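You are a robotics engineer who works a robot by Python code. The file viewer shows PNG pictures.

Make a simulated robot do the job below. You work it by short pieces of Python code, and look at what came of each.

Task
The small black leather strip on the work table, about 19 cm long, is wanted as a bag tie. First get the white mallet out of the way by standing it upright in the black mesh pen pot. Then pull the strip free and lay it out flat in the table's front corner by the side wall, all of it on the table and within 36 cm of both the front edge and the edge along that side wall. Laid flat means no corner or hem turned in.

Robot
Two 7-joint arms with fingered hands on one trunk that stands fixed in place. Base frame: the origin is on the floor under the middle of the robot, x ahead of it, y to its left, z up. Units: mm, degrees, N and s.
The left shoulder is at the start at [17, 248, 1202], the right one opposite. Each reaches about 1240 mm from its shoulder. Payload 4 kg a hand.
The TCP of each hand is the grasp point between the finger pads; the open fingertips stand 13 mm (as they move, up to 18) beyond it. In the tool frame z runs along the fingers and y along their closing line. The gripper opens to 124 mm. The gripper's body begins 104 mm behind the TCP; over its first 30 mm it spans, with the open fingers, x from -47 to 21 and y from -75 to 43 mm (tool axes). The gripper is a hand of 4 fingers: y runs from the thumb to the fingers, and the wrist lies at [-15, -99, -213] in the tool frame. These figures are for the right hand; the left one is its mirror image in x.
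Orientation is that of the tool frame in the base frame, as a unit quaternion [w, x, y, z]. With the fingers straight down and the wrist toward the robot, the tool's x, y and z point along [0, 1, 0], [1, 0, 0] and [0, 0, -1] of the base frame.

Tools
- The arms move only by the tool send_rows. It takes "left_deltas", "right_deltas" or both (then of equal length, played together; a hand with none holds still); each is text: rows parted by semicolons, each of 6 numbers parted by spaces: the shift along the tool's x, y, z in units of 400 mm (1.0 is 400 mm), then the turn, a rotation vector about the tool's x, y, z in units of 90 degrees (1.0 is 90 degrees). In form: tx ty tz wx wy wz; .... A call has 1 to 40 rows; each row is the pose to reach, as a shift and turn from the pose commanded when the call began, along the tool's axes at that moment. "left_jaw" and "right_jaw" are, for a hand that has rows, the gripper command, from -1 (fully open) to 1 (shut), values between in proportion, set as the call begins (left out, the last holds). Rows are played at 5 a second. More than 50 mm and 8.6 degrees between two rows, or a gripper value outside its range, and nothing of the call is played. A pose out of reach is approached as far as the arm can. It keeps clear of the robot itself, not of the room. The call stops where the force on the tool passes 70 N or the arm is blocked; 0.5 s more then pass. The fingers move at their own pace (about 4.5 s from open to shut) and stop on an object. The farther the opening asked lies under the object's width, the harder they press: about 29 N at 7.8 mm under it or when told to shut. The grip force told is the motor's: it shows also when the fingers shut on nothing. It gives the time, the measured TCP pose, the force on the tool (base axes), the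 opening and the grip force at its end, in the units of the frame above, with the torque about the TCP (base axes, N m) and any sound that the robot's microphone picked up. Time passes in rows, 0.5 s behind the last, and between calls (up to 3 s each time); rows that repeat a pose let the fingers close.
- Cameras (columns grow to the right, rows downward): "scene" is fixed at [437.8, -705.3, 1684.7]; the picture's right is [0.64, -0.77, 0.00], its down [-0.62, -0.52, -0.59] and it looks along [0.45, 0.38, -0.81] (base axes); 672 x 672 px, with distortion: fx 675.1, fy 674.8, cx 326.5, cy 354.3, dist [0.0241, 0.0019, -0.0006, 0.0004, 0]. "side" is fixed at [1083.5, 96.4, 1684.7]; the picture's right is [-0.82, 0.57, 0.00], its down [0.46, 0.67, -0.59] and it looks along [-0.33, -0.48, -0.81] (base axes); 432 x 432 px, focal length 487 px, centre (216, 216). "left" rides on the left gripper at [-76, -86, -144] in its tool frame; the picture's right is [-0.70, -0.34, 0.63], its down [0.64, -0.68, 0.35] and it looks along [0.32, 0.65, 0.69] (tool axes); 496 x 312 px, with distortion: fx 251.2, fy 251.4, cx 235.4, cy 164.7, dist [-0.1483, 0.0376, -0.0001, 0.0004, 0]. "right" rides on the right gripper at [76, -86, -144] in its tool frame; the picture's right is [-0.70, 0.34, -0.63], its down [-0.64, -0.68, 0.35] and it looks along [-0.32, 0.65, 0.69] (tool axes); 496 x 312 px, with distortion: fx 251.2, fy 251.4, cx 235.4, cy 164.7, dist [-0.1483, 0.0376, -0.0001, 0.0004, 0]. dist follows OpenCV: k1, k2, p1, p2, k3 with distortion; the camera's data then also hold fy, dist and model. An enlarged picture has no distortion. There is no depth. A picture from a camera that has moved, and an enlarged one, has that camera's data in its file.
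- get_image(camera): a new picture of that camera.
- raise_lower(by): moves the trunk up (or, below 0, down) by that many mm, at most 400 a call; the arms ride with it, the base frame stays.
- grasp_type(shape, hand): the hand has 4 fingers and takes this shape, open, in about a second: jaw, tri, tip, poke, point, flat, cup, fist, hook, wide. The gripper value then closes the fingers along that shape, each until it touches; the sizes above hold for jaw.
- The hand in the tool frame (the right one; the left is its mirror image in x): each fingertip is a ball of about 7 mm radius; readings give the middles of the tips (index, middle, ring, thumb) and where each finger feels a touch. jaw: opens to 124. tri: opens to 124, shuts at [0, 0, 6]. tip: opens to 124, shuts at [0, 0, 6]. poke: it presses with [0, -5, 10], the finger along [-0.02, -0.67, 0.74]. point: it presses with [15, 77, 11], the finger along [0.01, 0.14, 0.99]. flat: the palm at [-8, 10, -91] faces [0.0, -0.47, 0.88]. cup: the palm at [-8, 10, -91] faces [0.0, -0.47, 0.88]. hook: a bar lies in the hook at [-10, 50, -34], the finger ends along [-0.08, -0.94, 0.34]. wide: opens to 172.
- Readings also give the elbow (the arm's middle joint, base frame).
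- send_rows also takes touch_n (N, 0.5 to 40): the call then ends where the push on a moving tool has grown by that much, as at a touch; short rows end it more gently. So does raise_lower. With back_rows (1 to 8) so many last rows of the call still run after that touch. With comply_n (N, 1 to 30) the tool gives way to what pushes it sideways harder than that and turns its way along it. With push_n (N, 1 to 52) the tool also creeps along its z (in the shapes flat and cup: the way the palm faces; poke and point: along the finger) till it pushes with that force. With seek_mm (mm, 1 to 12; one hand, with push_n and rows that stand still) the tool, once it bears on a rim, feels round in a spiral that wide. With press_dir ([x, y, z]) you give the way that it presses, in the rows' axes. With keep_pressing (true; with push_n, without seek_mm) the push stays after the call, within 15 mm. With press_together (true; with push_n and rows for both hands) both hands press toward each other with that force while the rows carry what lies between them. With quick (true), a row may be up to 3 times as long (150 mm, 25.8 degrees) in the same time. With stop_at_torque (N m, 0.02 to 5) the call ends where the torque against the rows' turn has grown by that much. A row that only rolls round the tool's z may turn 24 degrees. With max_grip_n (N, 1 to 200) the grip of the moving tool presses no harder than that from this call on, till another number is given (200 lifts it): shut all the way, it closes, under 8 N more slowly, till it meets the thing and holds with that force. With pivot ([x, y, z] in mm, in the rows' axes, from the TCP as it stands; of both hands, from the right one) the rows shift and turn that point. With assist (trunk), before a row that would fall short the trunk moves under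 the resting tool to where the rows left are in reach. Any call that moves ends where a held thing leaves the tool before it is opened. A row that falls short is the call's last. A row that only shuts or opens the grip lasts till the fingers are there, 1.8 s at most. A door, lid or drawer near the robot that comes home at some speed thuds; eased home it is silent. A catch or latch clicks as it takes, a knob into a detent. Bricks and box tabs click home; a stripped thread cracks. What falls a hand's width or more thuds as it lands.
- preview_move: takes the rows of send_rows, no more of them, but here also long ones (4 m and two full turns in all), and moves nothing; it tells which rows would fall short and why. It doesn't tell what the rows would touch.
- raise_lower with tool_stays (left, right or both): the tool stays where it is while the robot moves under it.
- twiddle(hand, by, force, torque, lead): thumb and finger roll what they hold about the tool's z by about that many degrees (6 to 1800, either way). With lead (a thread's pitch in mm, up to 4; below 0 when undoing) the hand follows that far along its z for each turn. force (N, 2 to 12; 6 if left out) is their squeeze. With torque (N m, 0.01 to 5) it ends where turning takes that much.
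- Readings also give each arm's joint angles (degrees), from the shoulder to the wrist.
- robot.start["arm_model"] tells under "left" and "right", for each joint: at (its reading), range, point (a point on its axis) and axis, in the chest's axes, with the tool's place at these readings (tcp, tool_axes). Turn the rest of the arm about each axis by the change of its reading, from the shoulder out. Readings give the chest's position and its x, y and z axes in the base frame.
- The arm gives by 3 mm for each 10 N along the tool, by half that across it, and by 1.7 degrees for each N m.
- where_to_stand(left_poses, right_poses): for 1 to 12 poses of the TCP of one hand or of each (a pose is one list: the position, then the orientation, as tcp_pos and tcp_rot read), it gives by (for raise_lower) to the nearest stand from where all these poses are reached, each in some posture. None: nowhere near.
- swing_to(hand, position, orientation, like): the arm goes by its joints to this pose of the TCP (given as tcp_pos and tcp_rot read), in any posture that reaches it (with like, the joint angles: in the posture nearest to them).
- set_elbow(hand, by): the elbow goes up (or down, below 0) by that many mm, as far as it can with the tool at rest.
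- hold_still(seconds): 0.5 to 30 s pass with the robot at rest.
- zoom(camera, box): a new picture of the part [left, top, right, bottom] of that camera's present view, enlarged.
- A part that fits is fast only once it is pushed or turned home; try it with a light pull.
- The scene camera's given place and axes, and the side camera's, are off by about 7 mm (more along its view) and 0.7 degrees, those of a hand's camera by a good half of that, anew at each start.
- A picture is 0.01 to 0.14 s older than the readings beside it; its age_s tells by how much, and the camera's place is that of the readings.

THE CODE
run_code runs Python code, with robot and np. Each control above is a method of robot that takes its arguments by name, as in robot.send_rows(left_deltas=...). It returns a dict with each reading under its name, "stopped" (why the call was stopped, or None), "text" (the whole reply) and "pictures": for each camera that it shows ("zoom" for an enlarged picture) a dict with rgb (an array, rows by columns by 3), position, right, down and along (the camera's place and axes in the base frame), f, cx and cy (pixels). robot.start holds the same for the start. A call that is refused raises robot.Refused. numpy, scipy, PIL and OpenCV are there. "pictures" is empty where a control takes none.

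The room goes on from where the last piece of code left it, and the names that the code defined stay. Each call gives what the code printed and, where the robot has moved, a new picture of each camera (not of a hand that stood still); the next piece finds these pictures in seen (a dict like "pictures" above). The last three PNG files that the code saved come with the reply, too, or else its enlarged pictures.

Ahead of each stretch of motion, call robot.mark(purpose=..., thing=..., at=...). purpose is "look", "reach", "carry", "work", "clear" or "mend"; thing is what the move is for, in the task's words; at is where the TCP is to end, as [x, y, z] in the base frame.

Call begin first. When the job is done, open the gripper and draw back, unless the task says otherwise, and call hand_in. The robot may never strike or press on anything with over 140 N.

Request:
begin()

```text
The code runs in /workdir/runs/start0.
time: 0.0
left_tcp_pos: [713.9, -8.7, 1048.2]
left_tcp_rot: [-0.002, 0.707, 0.707, 0.0]
left_wrist_force: [0.2, -0.2, -0.3]
left_ft_torque: [-0.01, -0.01, 0.03]
left_grip_width: 123.5
left_finger_force: 0.1
left_shape: jaw
left_fingertips: [[-7.7, 68.7, 4.9], [8.4, 68.5, 4.2], [25.5, 70.2, -0.4], [0.4, -68.8, 0.2]]
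left_joint angles: [61.9, 15.8, -45.6, 108.9, 29.3, -111.9, 52.9]
left_elbow: [468.2, 362.7, 968.7]
right_tcp_pos: [574.9, -538.1, 1102.1]
right_tcp_rot: [-0.001, 0.707, 0.707, 0.0]
right_wrist_force: [0.3, 0.6, -1.0]
right_ft_torque: [0.01, -0.01, 0.0]
right_grip_width: 124.0
right_finger_force: 0.0
right_shape: jaw
right_fingertips: [[8.6, 69.1, 4.1], [-8.7, 68.3, 4.9], [-25.9, 70.2, 0.3], [-0.1, -69.3, 0.8]]
right_joint angles: [24.2, 71.2, 4.9, 121.0, 68.9, -90.5, 27.6]
right_elbow: [114.0, -742.9, 1065.0]
trunk travel left (down, up): [-360.0, 118.0]
chest position: [-17.6, -4.6, 1201.6]
chest axes: [[0.9992, -0.0001, -0.0392], [0.0002, 1.0, 0.0035], [0.0392, -0.0035, 0.9992]]
at 0 s; pictures: scene, right, left, side
```

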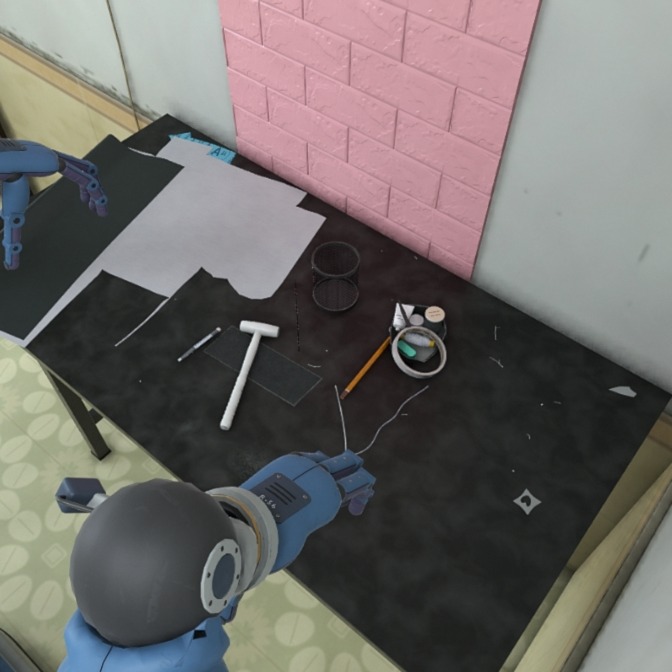

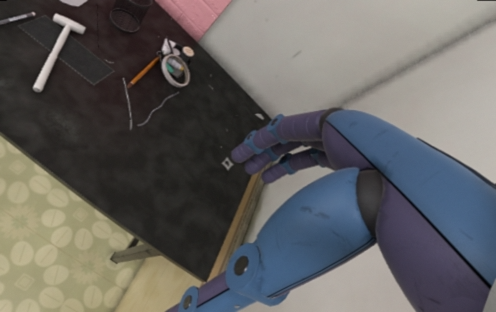

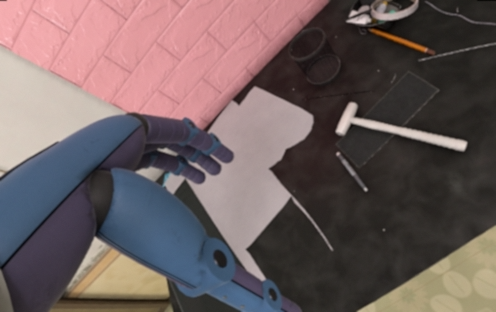

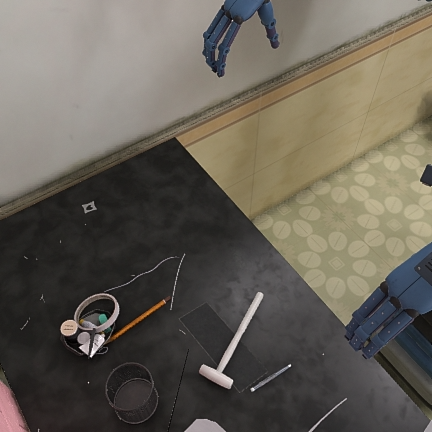

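```python
import numpy as np, cv2, json
from PIL import Image
print(robot.start.keys())
print(robot.start['text'])
print(robot.start['arm_model'])
for k,v in robot.start['pictures'].items():
    print(k,{a:b for a,b in v.items() if a!='rgb'})
z1=robot.zoom(camera='scene',box=[170,220,400,450])
z2=robot.zoom(camera='side',box=[90,260,300,432])
for z in (z1,z2):
    print({a:b for a,b in z['pictures']['zoom'].items() if a!='rgb'}, z['pictures']['zoom']['rgb'].shape)
```

```text
dict_keys(['stopped', 'text', 'time', 'left_tcp_pos', 'left_tcp_rot', 'left_wrist_force', 'left_ft_torque', 'left_grip_width', 'left_finger_force', 'left_shape', 'left_fingertips', 'left_joint angles', 'left_elbow', 'right_tcp_pos', 'right_tcp_rot', 'right_wrist_force', 'right_ft_torque', 'right_grip_width', 'right_finger_force', 'right_shape', 'right_fingertips', 'right_joint angles', 'right_elbow', 'trunk travel left (down, up)', 'chest position', 'chest axes', 'pictures', 'arm_model'])
time: 0.0
left_tcp_pos: [713.9, -8.7, 1048.2]
left_tcp_rot: [-0.002, 0.707, 0.707, 0.0]
left_wrist_force: [0.2, -0.2, -0.3]
left_ft_torque: [-0.01, -0.01, 0.03]
left_grip_width: 123.5
left_finger_force: 0.1
left_shape: jaw
left_fingertips: [[-7.7, 68.7, 4.9], [8.4, 68.5, 4.2], [25.5, 70.2, -0.4], [0.4, -68.8, 0.2]]
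left_joint angles: [61.9, 15.8, -45.6, 108.9, 29.3, -111.9, 52.9]
left_elbow: [468.2, 362.7, 968.7]
right_tcp_pos: [574.9, -538.1, 1102.1]
right_tcp_rot: [-0.001, 0.707, 0.707, 0.0]
right_wrist_force: [0.3, 0.6, -1.0]
right_ft_torque: [0.01, -0.01, 0.0]
right_grip_width: 124.0
right_finger_force: 0.0
right_shape: jaw
right_fingertips: [[8.6, 69.1, 4.1], [-8.7, 68.3, 4.9], [-25.9, 70.2, 0.3], [-0.1, -69.3, 0.8]]
right_joint angles: [24.2, 71.2, 4.9, 121.0, 68.9, -90.5, 27.6]
right_elbow: [114.0, -742.9, 1065.0]
trunk travel left (down, up): [-360.0, 118.0]
chest position: [-17.6, -4.6, 1201.6]
chest axes: [[0.9992, -0.0001, -0.0392], [0.0002, 1.0, 0.0035], [0.0392, -0.0035, 0.9992]]
{'left': {'at': [61.93, 15.83, -45.56, 108.94, 29.27, -111.92, 52.9], 'range': [[-66.0, 170.0], [-23.0, 147.0], [-147.0, 147.0], [2.0, 144.0], [-164.0, 164.0], [-115.0, 115.0], [-172.0, 172.0]], 'point': [[35.0, 166.9, 1.3], [35.0, 252.2, 1.0], [167.8, 294.5, -69.2], [495.7, 368.2, -213.6], [561.1, 256.4, -123.4], [625.1, 16.1, 88.1], [660.0, 15.9, 45.6]], 'axis': [[-0.0001, -1.0, 0.0035], [0.4669, 0.003, 0.8843], [-0.8508, -0.2712, 0.4502], [-0.1646, -0.676, -0.7183], [-0.1959, 0.7361, -0.6479], [-0.6162, -0.6064, -0.5026], [-0.6346, 0.0043, 0.7728]], 'slides': [False, False, False, False, False, False, False], 'tcp': [733.0, -0.1, -120.7], 'tool_axes': [[-0.0003, 1.0, -0.0059], [0.9991, 0.0006, 0.0417], [0.0417, -0.0059, -0.9991]]}, 'right': {'at': [24.2, 71.2, 4.95, 121.03, 68.86, -90.47, 27.58], 'range': [[-66.0, 170.0], [-23.0, 147.0], [-147.0, 147.0], [2.0, 144.0], [-164.0, 164.0], [-115.0, 115.0], [-172.0, 172.0]], 'point': [[35.0, -158.6, 2.5], [35.0, -243.9, 2.8], [55.7, -391.7, -42.5], [136.1, -737.6, -130.3], [261.2, -696.2, -43.2], [483.0, -544.1, 141.6], [518.0, -544.4, 99.2]], 'axis':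 [[-0.0001, -1.0, 0.0035], [-0.9105, -0.0013, -0.4136], [0.1331, -0.9477, -0.2901], [-0.4686, -0.3181, 0.8241], [0.6797, 0.466, 0.5664], [0.3572, -0.8848, 0.2993], [0.635, -0.005, -0.7725]], 'slides': [False, False, False, False, False, False, False], 'tcp': [591.0, -530.4, -67.3], 'tool_axes': [[0.0006, 1.0, -0.006], [0.9991, -0.0003, 0.0422], [0.0422, -0.006, -0.9991]]}}
scene {'position': array([ 437.8, -705.3, 1684.7]), 'right': array([ 0.6411, -0.7674,  0.    ]), 'down': array([-0.6189, -0.5171, -0.5912]), 'along': array([ 0.4537,  0.379 , -0.8065]), 'f': 675.1, 'cx': 326.5, 'cy': 354.3, 'fy': 674.8, 'dist': array([ 0.0241,  0.0019, -0.0006,  0.0004,  0.    ]), 'model': 'radial', 'age_s': 0.051}
right {'position': array([ 489.3, -463.3, 1246.8]), 'right': array([ 0.3373, -0.6965,  0.6333]), 'down': array([-0.6822, -0.6445, -0.3455]), 'along': array([ 0.6487, -0.3155, -0.6925]), 'f': 251.2, 'cx': 235.4, 'cy': 164.7, 'fy': 251.4, 'dist': array([-1.483e-01,  3.760e-02, -1.000e-04,  4.000e-04,  0.000e+00]), 'model': 'radial', 'age_s': 0.054}
left {'position': array([ 627.9,  -81.6, 1191.5]), 'right': array([-0.3377, -0.6963, -0.6333]), 'down': array([-0.6824,  0.6445, -0.3449]), 'along': array([ 0.6484,  0.3157, -0.6928]), 'f': 251.2, 'cx': 235.4, 'cy': 164.7, 'fy': 251.4, 'dist': array([-1.483e-01,  3.760e-02, -1.000e-04,  4.000e-04,  0.000e+00]), 'model': 'radial', 'age_s': 0.045}
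side {'position': array([1083.5,   96.4, 1684.7]), 'right': array([-0.8224,  0.5688,  0.    ]), 'down': array([ 0.461 ,  0.6666, -0.5858]), 'along': array([-0.3332, -0.4818, -0.8105]), 'f': 486.7, 'cx': 216.0, 'cy': 216.0, 'age_s': 0.051}
{'position': array([ 437.8, -705.3, 1684.7]), 'right': array([ 0.6411, -0.7674,  0.    ]), 'down': array([-0.6189, -0.5171, -0.5912]), 'along': array([ 0.4537,  0.379 , -0.8065]), 'f': 1973.4, 'cx': 457.0, 'cy': 392.1, 'age_s': 0.051} (672, 672, 3)
{'position': array([1083.5,   96.4, 1684.7]), 'right': array([-0.8224,  0.5688,  0.    ]), 'down': array([ 0.461 ,  0.6666, -0.5858]), 'along': array([-0.3332, -0.4818, -0.8105]), 'f': 1001.3, 'cx': 259.2, 'cy': -12.3, 'age_s': 0.051} (432, 432, 3)
at 0 s; pictures: 002_zoom.png, 003_zoom.png
```

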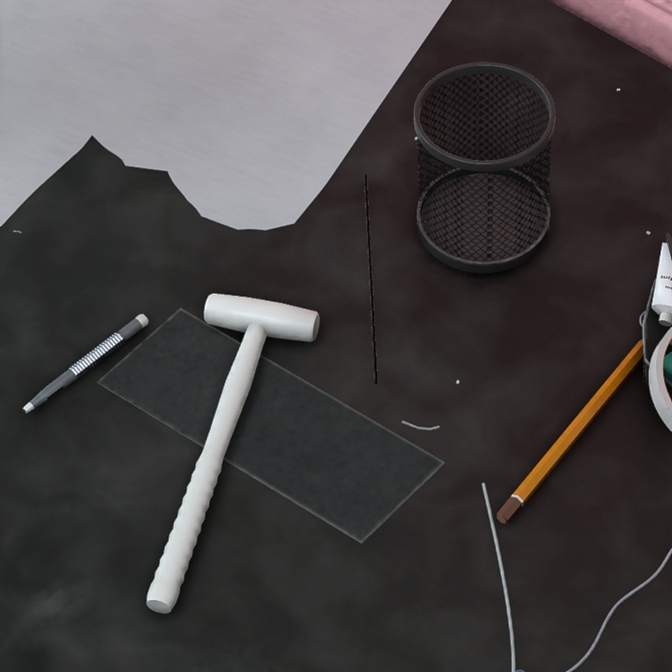

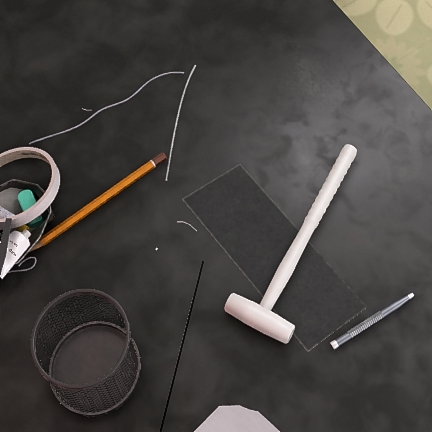

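```python
from scipy.spatial.transform import Rotation as Rot
np.set_printoptions(precision=1,suppress=True,linewidth=150)
def ray(c,u,v):
    fy=c.get('fy',c['f'])
    if 'dist' in c:
        K=np.array([[c['f'],0,c['cx']],[0,fy,c['cy']],[0,0,1]])
        x,y=cv2.undistortPointsIter(np.array([[[u,v]]],float),K,np.array(c['dist']),None,None,(3,100,1e-9))[0,0]
    else:
        x,y=(u-c['cx'])/c['f'],(v-c['cy'])/fy
    d=x*np.array(c['right'])+y*np.array(c['down'])+np.array(c['along'])
    return np.array(c['position'],float),d/np.linalg.norm(d)
def onz(c,u,v,z):
    o,d=ray(c,u,v); return o+d*(z-o[2])/d[2]
def proj(c,P):
    P=np.atleast_2d(P)-np.array(c['position'])
    X=np.linalg.solve(np.array([c['right'],c['down'],c['along']]).T,P.T).T
    fy=c.get('fy',c['f'])
    K=np.array([[c['f'],0,c['cx']],[0,fy,c['cy']],[0,0,1]])
    return cv2.projectPoints(X.astype(float),np.zeros(3),np.zeros(3),K,np.array(c.get('dist',np.zeros(5)),float))[0][:,0]
def tri(*obs):
    A=np.zeros((3,3));b=np.zeros(3);rs=[]
    for c,u,v in obs:
        o,d=ray(c,u,v);M=np.eye(3)-np.outer(d,d);A+=M;b+=M@o;rs.append((o,M))
    P=np.linalg.solve(A,b)
    return P,[round(float(np.linalg.norm(M@(P-o))),1) for o,M in rs]
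A=z1['pictures']['zoom'];B=z2['pictures']['zoom']
S0=robot.start['pictures']
pairs={'strip far-left':((181,309),(307,350)),'strip near-left':((97,383),(367,310)),'strip near-right':((362,542),(240,164)),'strip far-right':((444,463),(182,201)),
'wire end':((483,484),(167,180)),'dot':((458,382),(157,248)),'pencil end':((503,517),(163,156)),'handle end':((160,603),(350,149)),'head mid':((262,317),(260,318)),'pot top':((485,116),(81,338)),'pot bot':((484,217),(95,369)),'pen tip':((26,409),(413,295))}
for k,(a,b) in pairs.items():
    print(k,*tri((A,*a),(B,*b)))
print('star',*tri((S0['scene'],527,501),(S0['side'],89,207)))
print('star',*tri((S0['scene'],527,501),(S0['side'],89,207),(S0['right'],227,163)))
z3=robot.zoom(camera='left',box=[270,0,496,200])
z4=robot.zoom(camera='right',box=[0,0,200,140])
z5=robot.zoom(camera='side',box=[60,90,280,310])
```

```text
strip far-left [899.1 -99.4 755.8] [3.1, 3.1]
strip near-left [830.2 -97.8 751.1] [2.8, 2.8]
strip near-right [ 845.8 -289.8  752. ] [4.6, 4.6]
strip far-right [ 915.8 -290.1  750.7] [4.9, 4.9]
wire end [ 917.1 -317.2  753.4] [5.5, 5.5]
dot [ 962.4 -261.2  754.9] [5.2, 5.2]
pencil end [ 906.5 -340.9  755.5] [5.0, 5.0]
handle end [ 745.  -235.8  759.3] [3.3, 3.3]
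head mid [ 920.1 -145.9  764.8] [4.2, 4.2]
pot top [1066.5 -194.8  850.1] [5.3, 5.3]
pot bot [1067.2 -194.5  760.5] [5.4, 5.4]
pen tip [788.1 -83.3 757. ] [3.1, 3.1]
star [ 940.  -661.1  750.4] [7.6, 7.6]
star [ 939.5 -662.7  749.3] [7.6, 7.8, 2.2]
at 0 s; pictures: 004_zoom.png, 005_zoom.png, 006_zoom.png
```

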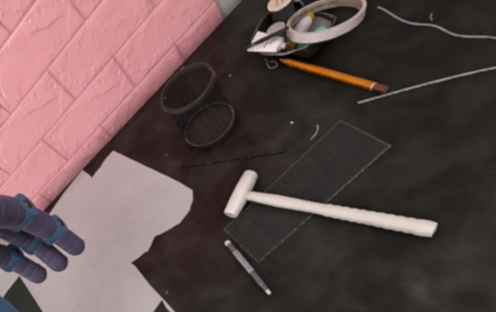

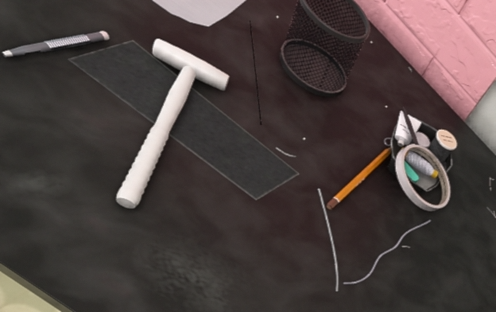

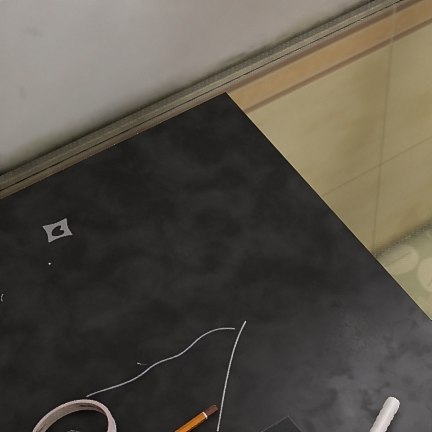

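```python
C=z3['pictures']['zoom'];D=z4['pictures']['zoom'];E=z5['pictures']['zoom']
def Z(cam,box):
    return robot.zoom(camera=cam,box=box)['pictures']['zoom']
def save(c,name,scale=2,gamma=0.7,pts=None,lines=None):
    im=(255*(c['rgb']/255.)**gamma).astype(np.uint8)
    im=cv2.resize(im,None,fx=scale,fy=scale,interpolation=cv2.INTER_CUBIC)
    if pts is not None:
        for p in proj(c,np.array(pts,float)):
            q=(p+0.5)*scale-0.5
            if np.all(np.abs(q)<1e4): cv2.circle(im,(int(round(q[0])),int(round(q[1]))),3,(255,0,0),1)
    if lines is not None:
        for L in lines:
            q=(proj(c,np.array(L,float))+0.5)*scale-0.5
            cv2.polylines(im,[np.round(q).astype(np.int32)],False,(0,255,0),1)
    Image.fromarray(im).save(name)
save(B,'b.png');save(C,'c.png');save(D,'d.png')
```

```text
at 0 s; pictures: b.png, c.png, d.png
```

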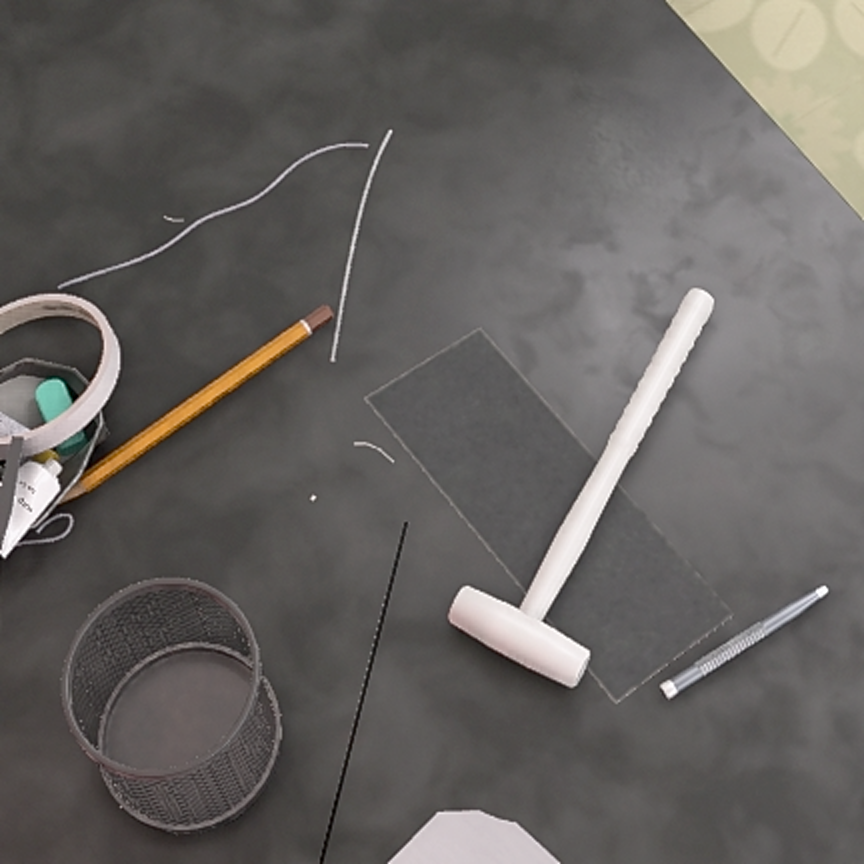

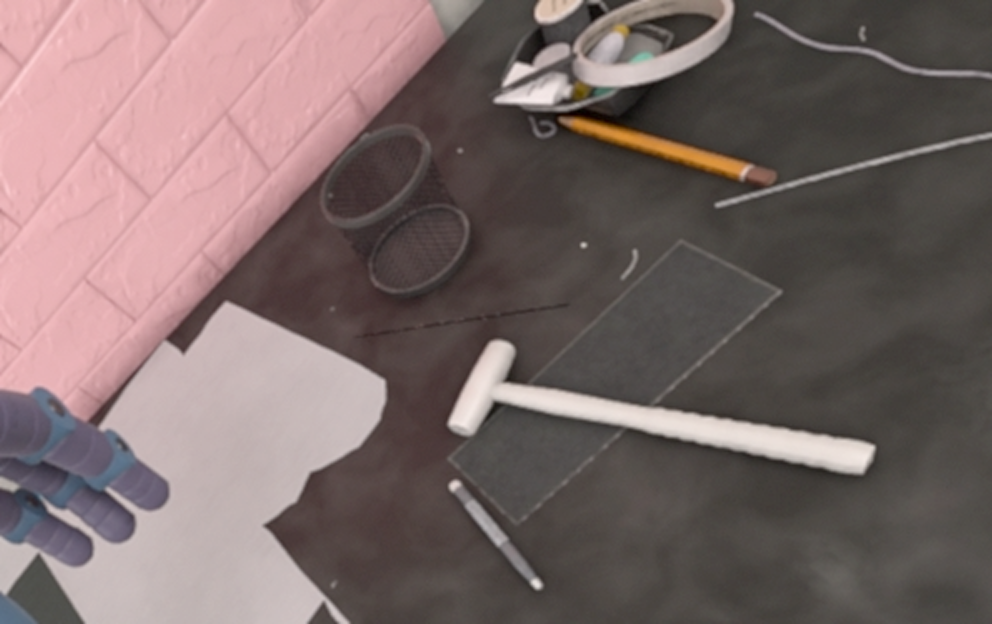

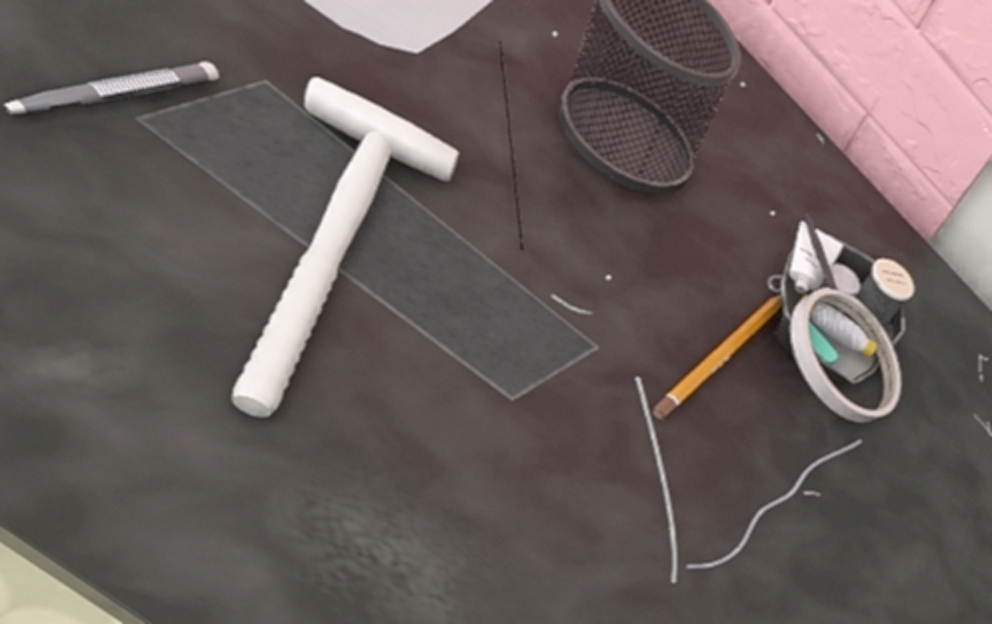

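```python
from scipy.optimize import least_squares
h=lambda u,v:((u+0.5)/2-0.5,(v+0.5)/2-0.5)
obs={
'sFL':[('scene',A,181,309),('side',B,*h(616,702)),('left',C,*h(448,459)),('right',D,*h(265,81))],
'sNL':[('scene',A,97,383),('side',B,*h(733,618)),('left',C,*h(518,524)),('right',D,*h(137,119))],
'sNR':[('scene',A,362,542),('side',B,*h(480,328)),('left',C,*h(782,292)),('right',D,*h(513,399))],
'sFR':[('scene',A,444,463),('side',B,*h(365,400)),('left',C,*h(682,240)),('right',D,*h(598,348))],
'wire':[('scene',A,483,484),('side',B,*h(333,360)),('left',C,*h(717,206)),('right',D,*h(638,378))],
'dot':[('scene',A,458,382),('side',B,*h(313,497)),('left',C,*h(584,245)),('right',D,*h(608,277))],
'dot2':[('scene',A,648,232),('left',C,*h(460,150)),('right',D,*h(772,213))],
'scr':[('scene',A,376,383),('side',B,*h(405,522)),('left',C,*h(570,305)),('right',D,*h(522,249))],
'scr2':[('scene',A,365,174),('left',C,*h(356,337)),('right',D,*h(500,41))],
'dot3':[('scene',A,416,139),('left',C,*h(332,309)),('right',D,*h(555,34))],
'wire2':[('side',B,*h(390,131)),('right',D,*h(674,581))],
'wire3':[('side',B,*h(60,287)),('right',D,*h(860,441)),('left',C,*h(756,14)),('scene',S0['scene'],428,386)],
'star':[('scene',S0['scene'],527,501),('side',E,58,230),('right',S0['right'],227,163)],
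'corner':[('side',E,227,92),('right',S0['right'],206,282)],
'papercorner':[('scene',S0['scene'],326,218),('left',C,*h(227,301))],
'papertail':[('scene',S0['scene'],115,346),('left',S0['left'],333,250),('side',S0['side'],346,398)],
'dot4':[('scene',S0['scene'],140,381),('left',S0['left'],384,229.5),('side',S0['side'],323.5,354)],
}
cams=['scene','side','left','right']
def corr(c,p):
    Rm=np.array([c['right'],c['down'],c['along']]).T
    R2=Rm@Rot.from_rotvec(np.radians(p[3:])).as_matrix()
    d=dict(c);d['position']=np.array(c['position'])+Rm@p[:3];d['right'],d['down'],d['along']=R2.T
    return d
names=list(obs)
P0=np.array([tri(*[(c,u,v) for _,c,u,v in obs[n]])[0] for n in names])
def res(x):
    cp=x[:24].reshape(4,6);zt=x[24];P=x[25:].reshape(-1,3);r=[]
    for i,n in enumerate(names):
        for cn,c,u,v in obs[n]:
            r+=list((proj(corr(c,cp[cams.index(cn)]),P[i])[0]-[u,v])/0.8)
        r.append((P[i,2]-zt-(1.5 if n[0]=='s' and n[1] in 'FN' else 0.5))/0.8)
    for i in range(4):
        s=1 if i<2 else 0.55
        r+=list(cp[i]/(s*np.array([4,4,6,0.45,0.45,0.45])))
    return np.array(r)
sol=least_squares(res,np.r_[np.zeros(24),750,P0.ravel()])
CP=dict(zip(cams,sol.x[:24].reshape(4,6)));ZT=sol.x[24]
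np.set_printoptions(precision=2)
print(CP,ZT,np.sqrt(np.mean(sol.fun**2)), np.sqrt(np.diag(np.linalg.inv(sol.jac.T@sol.jac)))[24:28])
PT=dict(zip(names,sol.x[25:].reshape(-1,3)))
for n in names: print(n,PT[n])
Ac,Bc,Cc,Dc,Ec=corr(A,CP['scene']),corr(B,CP['side']),corr(C,CP['left']),corr(D,CP['right']),corr(E,CP['side'])
sc=corr(S0['scene'],CP['scene']);sd=corr(S0['side'],CP['side'])
print('front edge',onz(sc,27,347,ZT),onz(sc,400,670,ZT),onz(Ec,431,320,ZT),onz(Ec,227,92,ZT))
print('side edge',onz(Ec,0,200,ZT),onz(sc,500,670,ZT),onz(sc,670,398,ZT))
print('back edge',onz(sc,472,281,ZT),onz(sc,167,114,ZT))
M1=Z('scene',[195,312,315,432]);M2=Z('side',[180,285,290,395]);Pp=Z('scene',[280,220,392,332])
```

```text
{'scene': array([-1.4 ,  2.47,  6.19, -0.21, -0.1 ,  0.1 ]), 'side': array([  0.03,   0.9 , -11.35,   0.1 ,  -0.31,  -0.26]), 'left': array([ 1.61, -0.31, -3.34,  0.14,  0.28,  0.18]), 'right': array([-0.13, -1.06,  1.18,  0.1 , -0.2 ,  0.02])} 743.840478560962 0.4789303085463302 [3.9  2.91 2.25 3.93]
sFL [898.75 -98.26 745.04]
sNL [828.4  -99.26 744.33]
sNR [ 845.09 -291.8   745.12]
sFR [ 915.08 -292.45  744.63]
wire [ 917.86 -319.05  744.88]
dot [ 963.9  -262.02  744.73]
dot2 [1128.59 -278.58  744.39]
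scr [ 932.86 -225.47  744.54]
scr2 [1052.24 -111.41  744.57]
dot3 [1096.65 -116.09  744.2 ]
wire2 [ 820.3  -419.1   744.64]
wire3 [1015.08 -436.48  744.58]
star [ 941.45 -663.77  744.4 ]
corner [ 641.04 -751.03  744.09]
papercorner [1216.81  -48.8   744.33]
papertail [738.11  24.13 744.59]
dot4 [717.43 -64.46 744.74]
front edge [640.9  140.01 743.84] [ 636.81 -656.04  743.84] [ 640.04 -299.65  743.84] [ 641.68 -750.71  743.84]
side edge [ 981.19 -749.43  743.84] [ 718.43 -753.13  743.84] [1247.11 -750.34  743.84]
back edge [1259.9  -365.52  743.84] [1248.23  453.47  743.84]
at 0 s; pictures: 007_zoom.png, 008_zoom.png, 009_zoom.png
```

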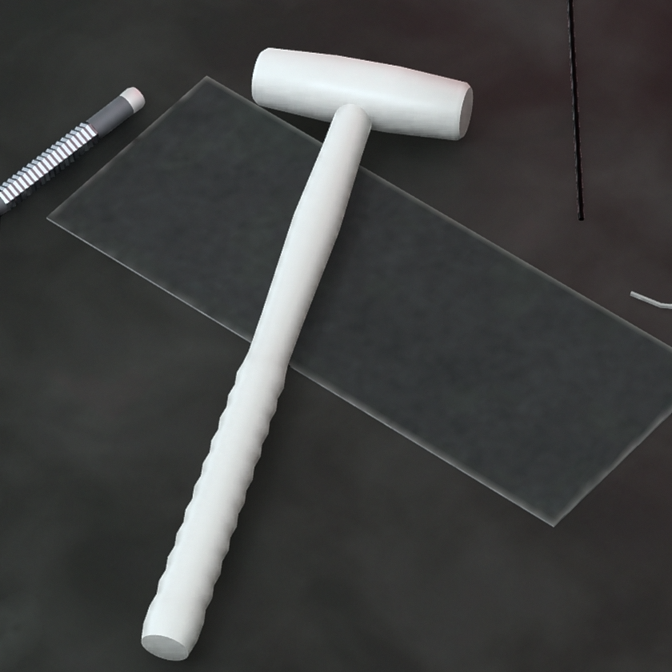

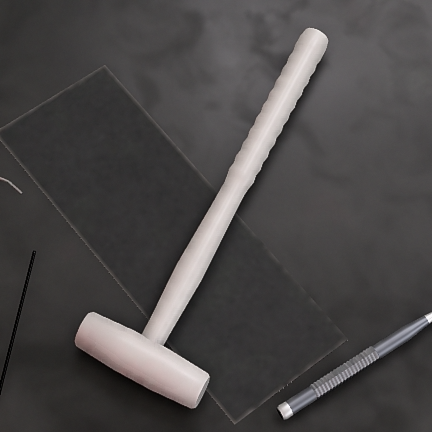

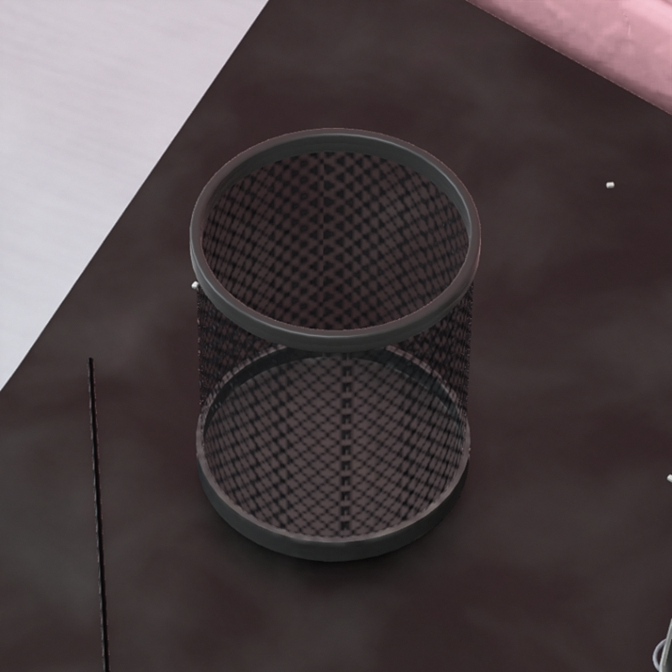

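```python
M1c,M2c,Ppc=corr(M1,CP['scene']),corr(M2,CP['side']),corr(Pp,CP['scene'])
print('butt',*tri((M1c,165,647),(M2c,317,31),(Dc,*h(253,406)),(Cc,*h(869,459))))
print('head R face',*tri((M1c,467,111),(M2c,84,330),(Dc,*h(453,166)),(Cc,*h(503,346))))
print('head L face',*tri((M1c,259,75),(M2c,202,392),(Dc,*h(311,93)),(Cc,*h(460,430))))
print('neck',*tri((M1c,353,117),(M2c,154,338),(Dc,*h(376,145)),(Cc,*h(498,392))))
print('pot top',*tri((Ppc,335,234),(Bc,*h(162,677)),(Cc,*h(376,176))))
print('pot bot',*tri((Ppc,333,444),(Bc,*h(190,734)),(Cc,*h(419,249)),(Dc,*h(627,131))))
w=lambda c,a,b,z:np.linalg.norm(onz(c,*a,z)-onz(c,*b,z))
print('pot dia',w(Ppc,(190,238),(481,238),843),w(Ppc,(202,238),(469,238),843))
print('head dia',w(M2c,(150,338),(131,381),756),'neck',w(M2c,(145,331),(167,341),756),'bulge',w(M2c,(175,261),(203,275),756),'waist',w(M2c,(214,198),(238,210),755),'grip',w(M2c,(270,94),(298,107),754))
```

```text
butt [ 741.12 -238.8   754.19] [0.1, 0.8, 0.4, 1.0]
head R face [ 935.94 -175.31  754.4 ] [0.6, 1.3, 0.0, 0.8]
head L face [ 905.17 -116.47  754.6 ] [0.0, 0.4, 0.6, 0.6]
neck [ 909.71 -151.14  754.86] [1.7, 0.6, 1.0, 0.4]
pot top [1068.7  -194.85  839.37] [1.4, 0.7, 1.7]
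pot bot [1068.16 -194.62  752.32] [1.1, 0.3, 0.7, 1.6]
pot dia 82.60777389878442 75.79476143839344
head dia 22.91524028109195 neck 11.889207548974294 bulge 15.73450209090698 waist 13.772213509062514 grip 16.383712527806082
at 0 s; pictures: none, as the robot has not moved
```

```python
from scipy.spatial.transform import Slerp
np.set_printoptions(precision=1)
def q2R(q): return Rot.from_quat([q[1],q[2],q[3],q[0]])
def R2q(R):
    q=R.as_quat(); return [float(q[3]),float(q[0]),float(q[1]),float(q[2])]
def frame(x,z):
    z=np.array(z,float);z/=np.linalg.norm(z);x=np.array(x,float);x-=z*(x@z);x/=np.linalg.norm(x)
    return Rot.from_matrix(np.array([x,np.cross(z,x),z]).T)
def meas(r,hand): return np.array(r[hand+'_tcp_pos'],float),q2R(r[hand+'_tcp_rot'])
def rows(cur,poses):
    p0,R0=cur;out=[]
    for p,R in poses:
        t=R0.inv().apply(np.array(p)-p0)/400;wv=np.degrees((R0.inv()*R).as_rotvec())/90
        out.append(' '.join('%.5f'%a for a in np.r_[t,wv]))
    return '; '.join(out)
def lin(a,b,n):
    s=Slerp([0,1],Rot.concatenate([a[1],b[1]]))
    return [(a[0]+(b[0]-a[0])*t,s(t)) for t in np.linspace(0,1,n+1)[1:]]
cmd={hd:meas(robot.start,hd) for hd in('left','right')}
butt=np.array([741.1,-238.8,753.5]);head=np.array([920.5,-145.9,754.8]);hd_=(head-butt);hd_[2]=0;hd_/=np.linalg.norm(hd_)
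pot=np.array([1068.5,-194.8]);sG=156
G=butt+hd_*sG;G[2]=762
Rg=frame(hd_,[0,0,-1]);Ru=frame([0,0,1],hd_)
print(G,hd_)
for hand in('right','left'):
    pre=(G+[0,0,90],Rg);g=(G,Rg);up=(np.r_[pot,1040],Ru);dn=(np.r_[pot,905],Ru)
    ps=lin(cmd[hand],pre,8)+lin(pre,g,3)+lin(g,pre,2)+lin(pre,up,10)+lin(up,dn,3)
    r=robot.preview_move(**{hand+'_deltas':rows(cmd[hand],ps)})
    print(hand,r['text'])
    r=robot.preview_move(**{hand+'_deltas':rows(cmd[hand],ps[:11])})
    print(hand,r)
```

```text
[ 879.6 -167.1  762. ] [0.9 0.5 0. ]
right every row is in reach
right fingertips at the last pose, as now bent (base frame): [[1104.0, -253.0, 917.0], [1104.0, -253.0, 900.0], [1100.0, -256.0, 883.0], [1037.0, -132.0, 908.0]]
right {'stopped': None, 'text': 'every row is in reach\nright fingertips at the last pose, as now bent (base frame): [[918.0, -224.0, 760.0], [903.0, -232.0, 760.0], [888.0, -241.0, 765.0], [847.0, -105.0, 764.0]]', 'every row is in reach': '', 'right fingertips at the last pose, as now bent (base frame)': [[918.0, -224.0, 760.0], [903.0, -232.0, 760.0], [888.0, -241.0, 765.0], [847.0, -105.0, 764.0]], 'pictures': {}}
left every row is in reach
left fingertips at the last pose, as now bent (base frame): [[1104.0, -252.0, 900.0], [1104.0, -251.0, 917.0], [1100.0, -255.0, 934.0], [1037.0, -131.0, 907.0]]
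left {'stopped': None, 'text': 'every row is in reach\nleft fingertips at the last pose, as now bent (base frame): [[904.0, -230.0, 759.0], [919.0, -222.0, 759.0], [935.0, -216.0, 764.0], [848.0, -104.0, 763.0]]', 'every row is in reach': '', 'left fingertips at the last pose, as now bent (base frame)': [[904.0, -230.0, 759.0], [919.0, -222.0, 759.0], [935.0, -216.0, 764.0], [848.0, -104.0, 763.0]], 'pictures': {}}
at 0 s; pictures: scene, side
```

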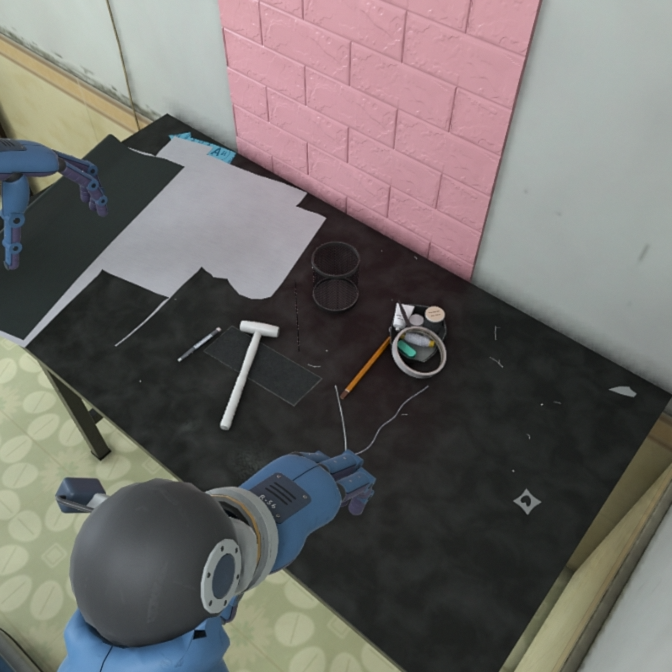

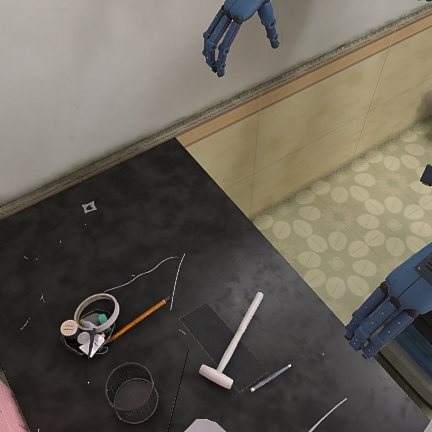

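```python
def ss(t): t=np.clip(t,0,1); return t*t*(3-2*t)
def bez(pts,t):
    pts=[np.array(p,float) for p in pts]
    while len(pts)>1: pts=[a+(b-a)*t for a,b in zip(pts,pts[1:])]
    return pts[0]
def curve(a,b,n,via=(),rot=(0,1)):
    s=Slerp([0,1],Rot.concatenate([a[1],b[1]]))
    return [(bez([a[0],*via,b[0]],ss(t)),s(ss((t-rot[0])/(rot[1]-rot[0])))) for t in np.linspace(0,1,n+1)[1:]]
def steps(cur,ps):
    L=[cur]+ps
    return max(np.linalg.norm(b[0]-a[0]) for a,b in zip(L,L[1:])),max(np.degrees((a[1].inv()*b[1]).magnitude()) for a,b in zip(L,L[1:]))
def show(r,hand):
    print('\n'.join(l for l in r['text'].split('\n') if not l.startswith(('right' if hand=='left' else 'left')+'_') and not l.startswith(('chest axes','trunk travel'))))
def go(hand,ps,jaw=None,**kw):
    global last
    a={hand+'_deltas':rows(cmd[hand],ps)}
    if jaw is not None: a[hand+'_jaw']=float(jaw)
    r=robot.send_rows(**a,**kw);last=r
    cmd[hand]=ps[-1] if (r['stopped'] is None and 'push_n' not in kw) else meas(r,hand)
    print('stopped:',r['stopped']);show(r,hand);return r
jw=lambda w:1-2*w/124
sG=150;G=butt+hd_*sG;G[2]=762
pre=(G+[0,0,45],Rg)
ps=curve(cmd['left'],pre,15,via=[G+[0,0,170]],rot=(0,0.85))
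print(steps(cmd['left'],ps))
robot.mark(purpose='reach',thing='white mallet',at=[float(v) for v in G])
r=go('left',ps,jaw=jw(44))
print(pre[0],R2q(Rg))
```

```text
(np.float64(36.656258773001916), np.float64(7.349539715557746))
stopped: None
time: 4.2
left_tcp_pos: [873.8, -168.0, 808.5]
left_tcp_rot: [0.003, 0.972, 0.237, 0.0]
left_wrist_force: [0.4, 0.1, 0.5]
left_ft_torque: [-0.01, -0.01, -0.01]
left_grip_width: 43.4
left_finger_force: 0.1
left_shape: jaw
left_fingertips: [[-7.7, 29.1, 5.3], [8.9, 29.2, 5.6], [25.7, 29.6, 0.2], [0.5, -29.8, 6.6]]
left_joint angles: [61.0, 2.5, -52.2, 62.0, 57.3, -66.3, -20.2]
left_elbow: [474.1, 240.2, 953.1]
left joints allow a turn about the tool's z of: [60.0, -140.0]
chest position: [-16.2, -5.7, 1201.5]
[ 874.3 -169.8  807. ] [0.0, 0.9715970430035631, 0.2366414714853089, 0.0]
at 4 s; pictures: scene, left, side
```

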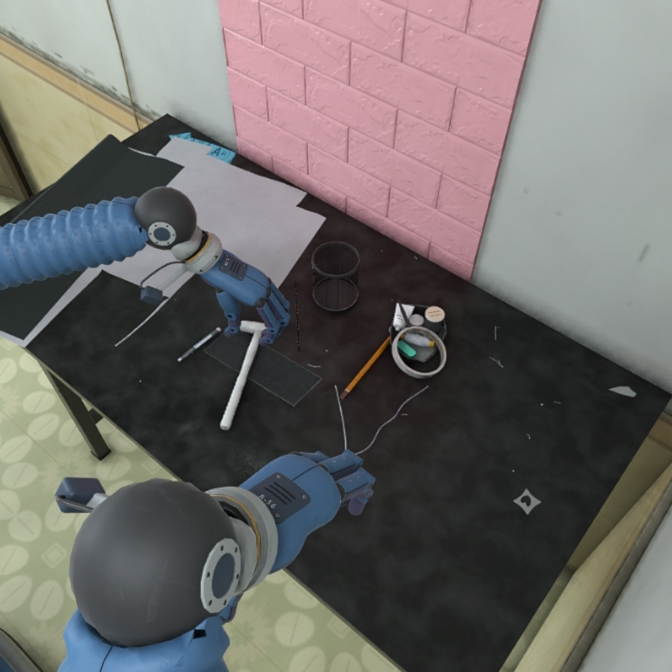

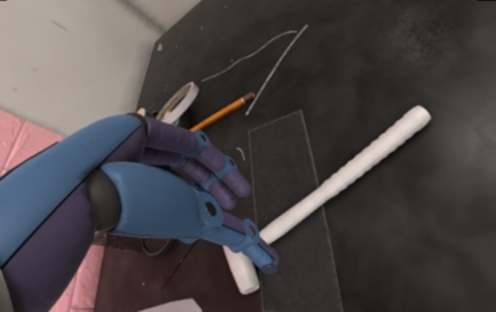

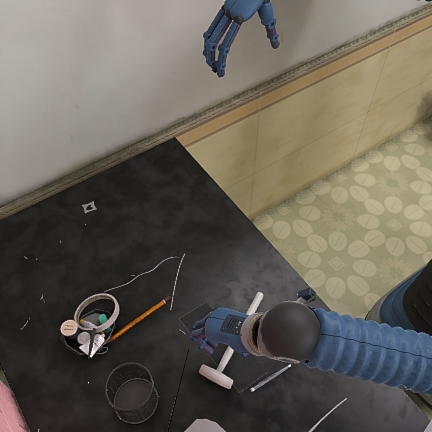

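```python
def tips(r,hand):
    p,R=meas(r,hand);return p+R.apply(np.array(r[hand+'_fingertips']))
T1=tips(last,'left');print(T1);r_pre=last
L2=Z('left',[170,0,496,205]);L3=Z('left',[160,150,400,301]);S2=Z('scene',[195,265,335,405]);S3=Z('side',[165,285,275,395])
PP=[PT[n] for n in names]+[butt,head]+list(T1)
save(corr(L2,CP['left']),'a.png',pts=PP,lines=[[butt,head]]);save(corr(L3,CP['left']),'b.png',pts=PP,lines=[[butt,head]]);save(corr(S2,CP['scene']),'c.png',scale=1,pts=PP)
```

```text
[[ 880.4 -197.4  803.4]
 [ 895.1 -189.9  803.1]
 [ 910.2 -182.4  808.4]
 [ 860.5 -141.4  801.7]]
at 4 s; pictures: a.png, b.png, c.png
```

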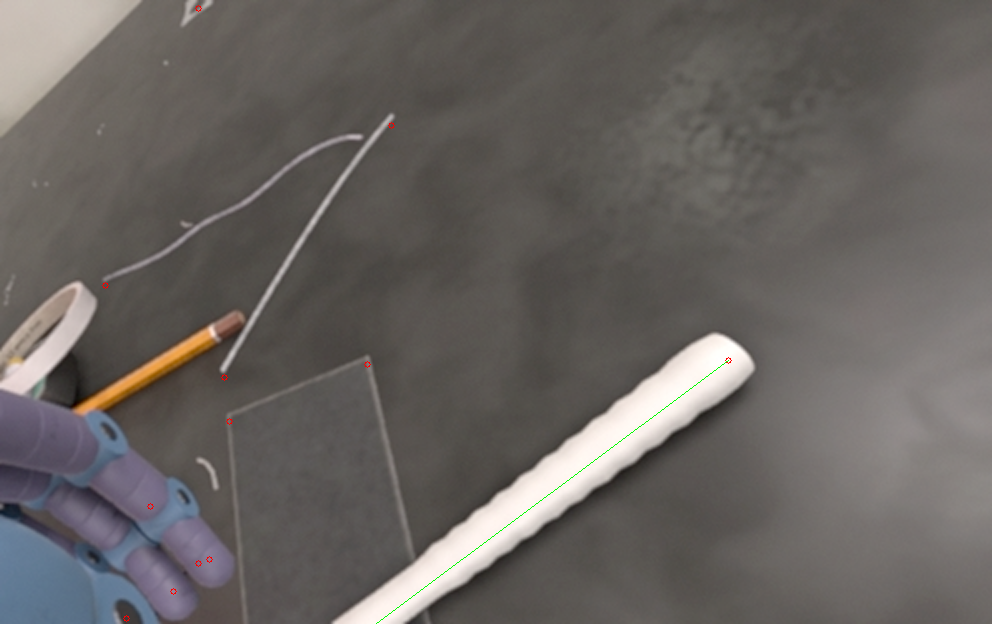

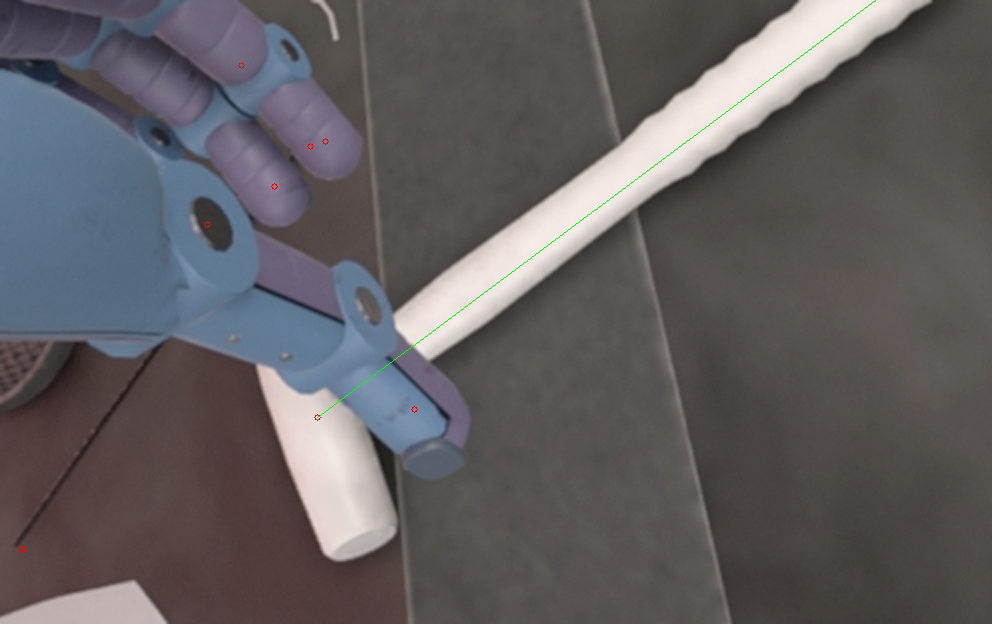

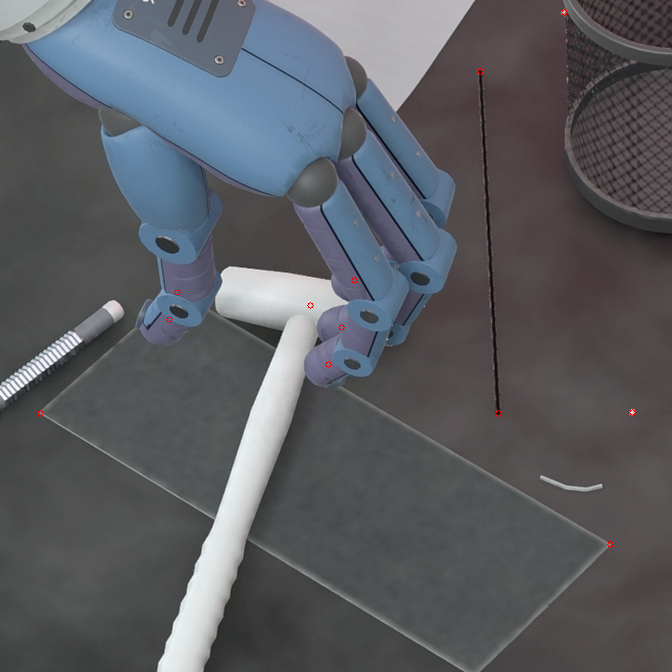

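```python
obs['sNR'].append(('left',L2,*h(368,356)));obs['sFR'].append(('left',L2,*h(228,416)));obs['wire'].append(('left',L2,*h(223,371)));obs['wire2'].append(('left',L2,*h(392,116)));obs['wire3'].append(('left',L2,*h(105,279)));obs['scr2'].append(('left',L3,*h(16,546)))
fixed=[('left',L3,*h(329,146),T1[0],1.5),('left',L3,*h(277,194),T1[1],1.5),('scene',S2,325,366,T1[0],3),('scene',S2,337,328,T1[1],3),('scene',S2,163,323,T1[3],4)]
def BA():
    global CP,ZT,PT
    names=list(obs);P0=np.array([PT[n] for n in names])
    def res(x):
        cp=x[:24].reshape(4,6);zt=x[24];P=x[25:].reshape(-1,3);r=[]
        for i,n in enumerate(names):
            for cn,c,u,v in obs[n]:
                r+=list((proj(corr(c,cp[cams.index(cn)]),P[i])[0]-[u,v])/0.8)
            r.append((P[i,2]-zt-(1.5 if n[0]=='s' and n[1] in 'FN' else 0.5))/0.8)
        for cn,c,u,v,X,sg in fixed: r+=list((proj(corr(c,cp[cams.index(cn)]),X)[0]-[u,v])/sg)
        for i in range(4):
            s=1 if i<2 else 0.55
            r+=list(cp[i]/(s*np.array([4,4,7,0.45,0.45,0.45])))
        return np.array(r)
    sol=least_squares(res,np.r_[np.zeros(24),750,P0.ravel()])
    CP=dict(zip(cams,sol.x[:24].reshape(4,6)));ZT=sol.x[24];PT=dict(zip(names,sol.x[25:].reshape(-1,3)))
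    print(CP,ZT,np.sqrt(np.mean(sol.fun**2)),np.sqrt(np.diag(np.linalg.inv(sol.jac.T@sol.jac)))[24:28])
    for n in names: print(n,PT[n])
BA()
Ac,Bc,Cc,Dc,Ec=corr(A,CP['scene']),corr(B,CP['side']),corr(C,CP['left']),corr(D,CP['right']),corr(E,CP['side'])
M1c,M2c,Ppc=corr(M1,CP['scene']),corr(M2,CP['side']),corr(Pp,CP['scene']);L2c,L3c=corr(L2,CP['left']),corr(L3,CP['left'])
print('butt',*tri((M1c,165,647),(M2c,317,31),(Dc,*h(253,406)),(Cc,*h(869,459)),(L2c,*h(734,353))))
print('head R face',*tri((M1c,467,111),(M2c,84,330),(Dc,*h(453,166)),(Cc,*h(503,346))))
print('head L face',*tri((M1c,259,75),(M2c,202,392),(Dc,*h(311,93)),(Cc,*h(460,430)),(L3c,*h(364,541))))
print('pot top',*tri((Ppc,335,234),(Bc,*h(162,677)),(Cc,*h(376,176))))
print('pot bot',*tri((Ppc,333,444),(Bc,*h(190,734)),(Cc,*h(419,249)),(Dc,*h(627,131))))
```

```text
{'scene': array([-0.4,  2.4,  6.9, -0.2, -0.1,  0.3]), 'side': array([-0.8, -0.6, -9.3,  0.2, -0.2, -0.1]), 'left': array([-0.4, -0.6, -3.4,  0.4,  0.6,  0.2]), 'right': array([ 0.9, -0.9, -0.8,  0. , -0.2,  0.2])} 748.1893334461378 0.5385239514774055 [1.  0.8 0.7 1.1]
sFL [ 897.4 -100.8  749.3]
sNL [ 827.4 -101.5  748.6]
sNR [ 843.1 -293.5  749.6]
sFR [ 912.9 -294.3  748.8]
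wire [ 915.5 -320.8  749.2]
dot [ 961.5 -264.2  749. ]
dot2 [1125.  -281.3  748.7]
scr [ 930.8 -227.7  748.8]
scr2 [1050.  -114.4  748.8]
dot3 [1094.  -119.4  748.5]
wire2 [ 817.2 -420.4  749.3]
wire3 [1011.4 -438.3  748.9]
star [ 937.4 -664.1  748.9]
corner [ 637.8 -750.2  748.5]
papercorner [1213.1  -53.2  748.6]
papertail [738.   21.7 749. ]
dot4 [717.2 -66.3 749.1]
butt [ 739.9 -239.9  757.9] [0.4, 1.3, 0.5, 1.1, 0.8]
head R face [ 934.1 -177.7  758.5] [0.7, 1.3, 0.0, 0.6]
head L face [ 903.7 -119.1  758.8] [0.0, 0.4, 0.5, 0.8, 0.5]
pot top [1066.3 -197.5  842.7] [1.4, 0.6, 1.5]
pot bot [1065.5 -197.4  756.4] [1.1, 0.4, 0.7, 1.7]
at 4 s; pictures: none, as the robot has not moved
```

```python
butt=np.array([739.9,-239.9,757.5]);head=np.array([918.9,-148.4,758.7]);hd_=(head-butt);hd_[2]=0;hd_/=np.linalg.norm(hd_)
pot=np.array([1066.0,-197.5]);Rg=frame(hd_,[0,0,-1])
G=butt+hd_*150;G[2]=765.0
cmd['left']=meas(last,'left')
r=go('left',curve(cmd['left'],(G,Rg),7),touch_n=4)
if r['stopped'] is None:
    r=go('left',[cmd['left']]*2,jaw=1,max_grip_n=20)
L4=Z('left',[140,130,380,281]);S4=Z('scene',[195,275,325,405]);S5=Z('side',[170,295,270,395])
```

```text
stopped: None
time: 6.5
left_tcp_pos: [874.3, -170.4, 765.4]
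left_tcp_rot: [-0.002, 0.973, 0.233, -0.003]
left_wrist_force: [1.1, -0.5, 0.4]
left_ft_torque: [-0.01, 0.05, -0.05]
left_grip_width: 43.4
left_finger_force: 0.1
left_shape: jaw
left_fingertips: [[-7.7, 29.1, 5.3], [8.9, 29.2, 5.6], [25.7, 29.6, 0.2], [0.5, -29.8, 6.6]]
left_joint angles: [59.4, 1.4, -52.6, 58.7, 57.0, -64.0, -22.9]
left_elbow: [466.4, 232.0, 941.1]
left joints allow a turn about the tool's z of: [50.0, -130.0]
chest position: [-16.1, -5.8, 1201.5]
stopped: None
time: 8.8
left_tcp_pos: [873.4, -170.3, 766.8]
left_tcp_rot: [-0.003, 0.973, 0.233, -0.002]
left_wrist_force: [0.5, -0.5, 1.6]
left_mean force: [0.11, 0.05, 0.56]
left_ft_torque: [0.03, 0.03, -0.01]
left_grip_width: 8.6
left_finger_force: 19.8
left_shape: jaw
left_fingertips: [[-8.8, 9.9, 5.0], [10.0, 8.2, 4.7], [25.5, 6.4, -0.1], [0.8, -14.1, 7.0]]
left_touch: [[-8.1, 4.9, 5.2], [8.5, 3.9, 5.2], [26.7, 2.2, 5.0], [0.0, -7.8, 5.8]]
left_joint angles: [59.5, 1.4, -52.6, 58.7, 57.0, -64.0, -22.9]
left_elbow: [469.1, 228.1, 939.9]
left joints allow a turn about the tool's z of: [50.0, -130.0]
chest position: [-16.2, -5.8, 1201.6]
at 9 s; pictures: scene, left, side, 023_zoom.png, 024_zoom.png, 025_zoom.png
```

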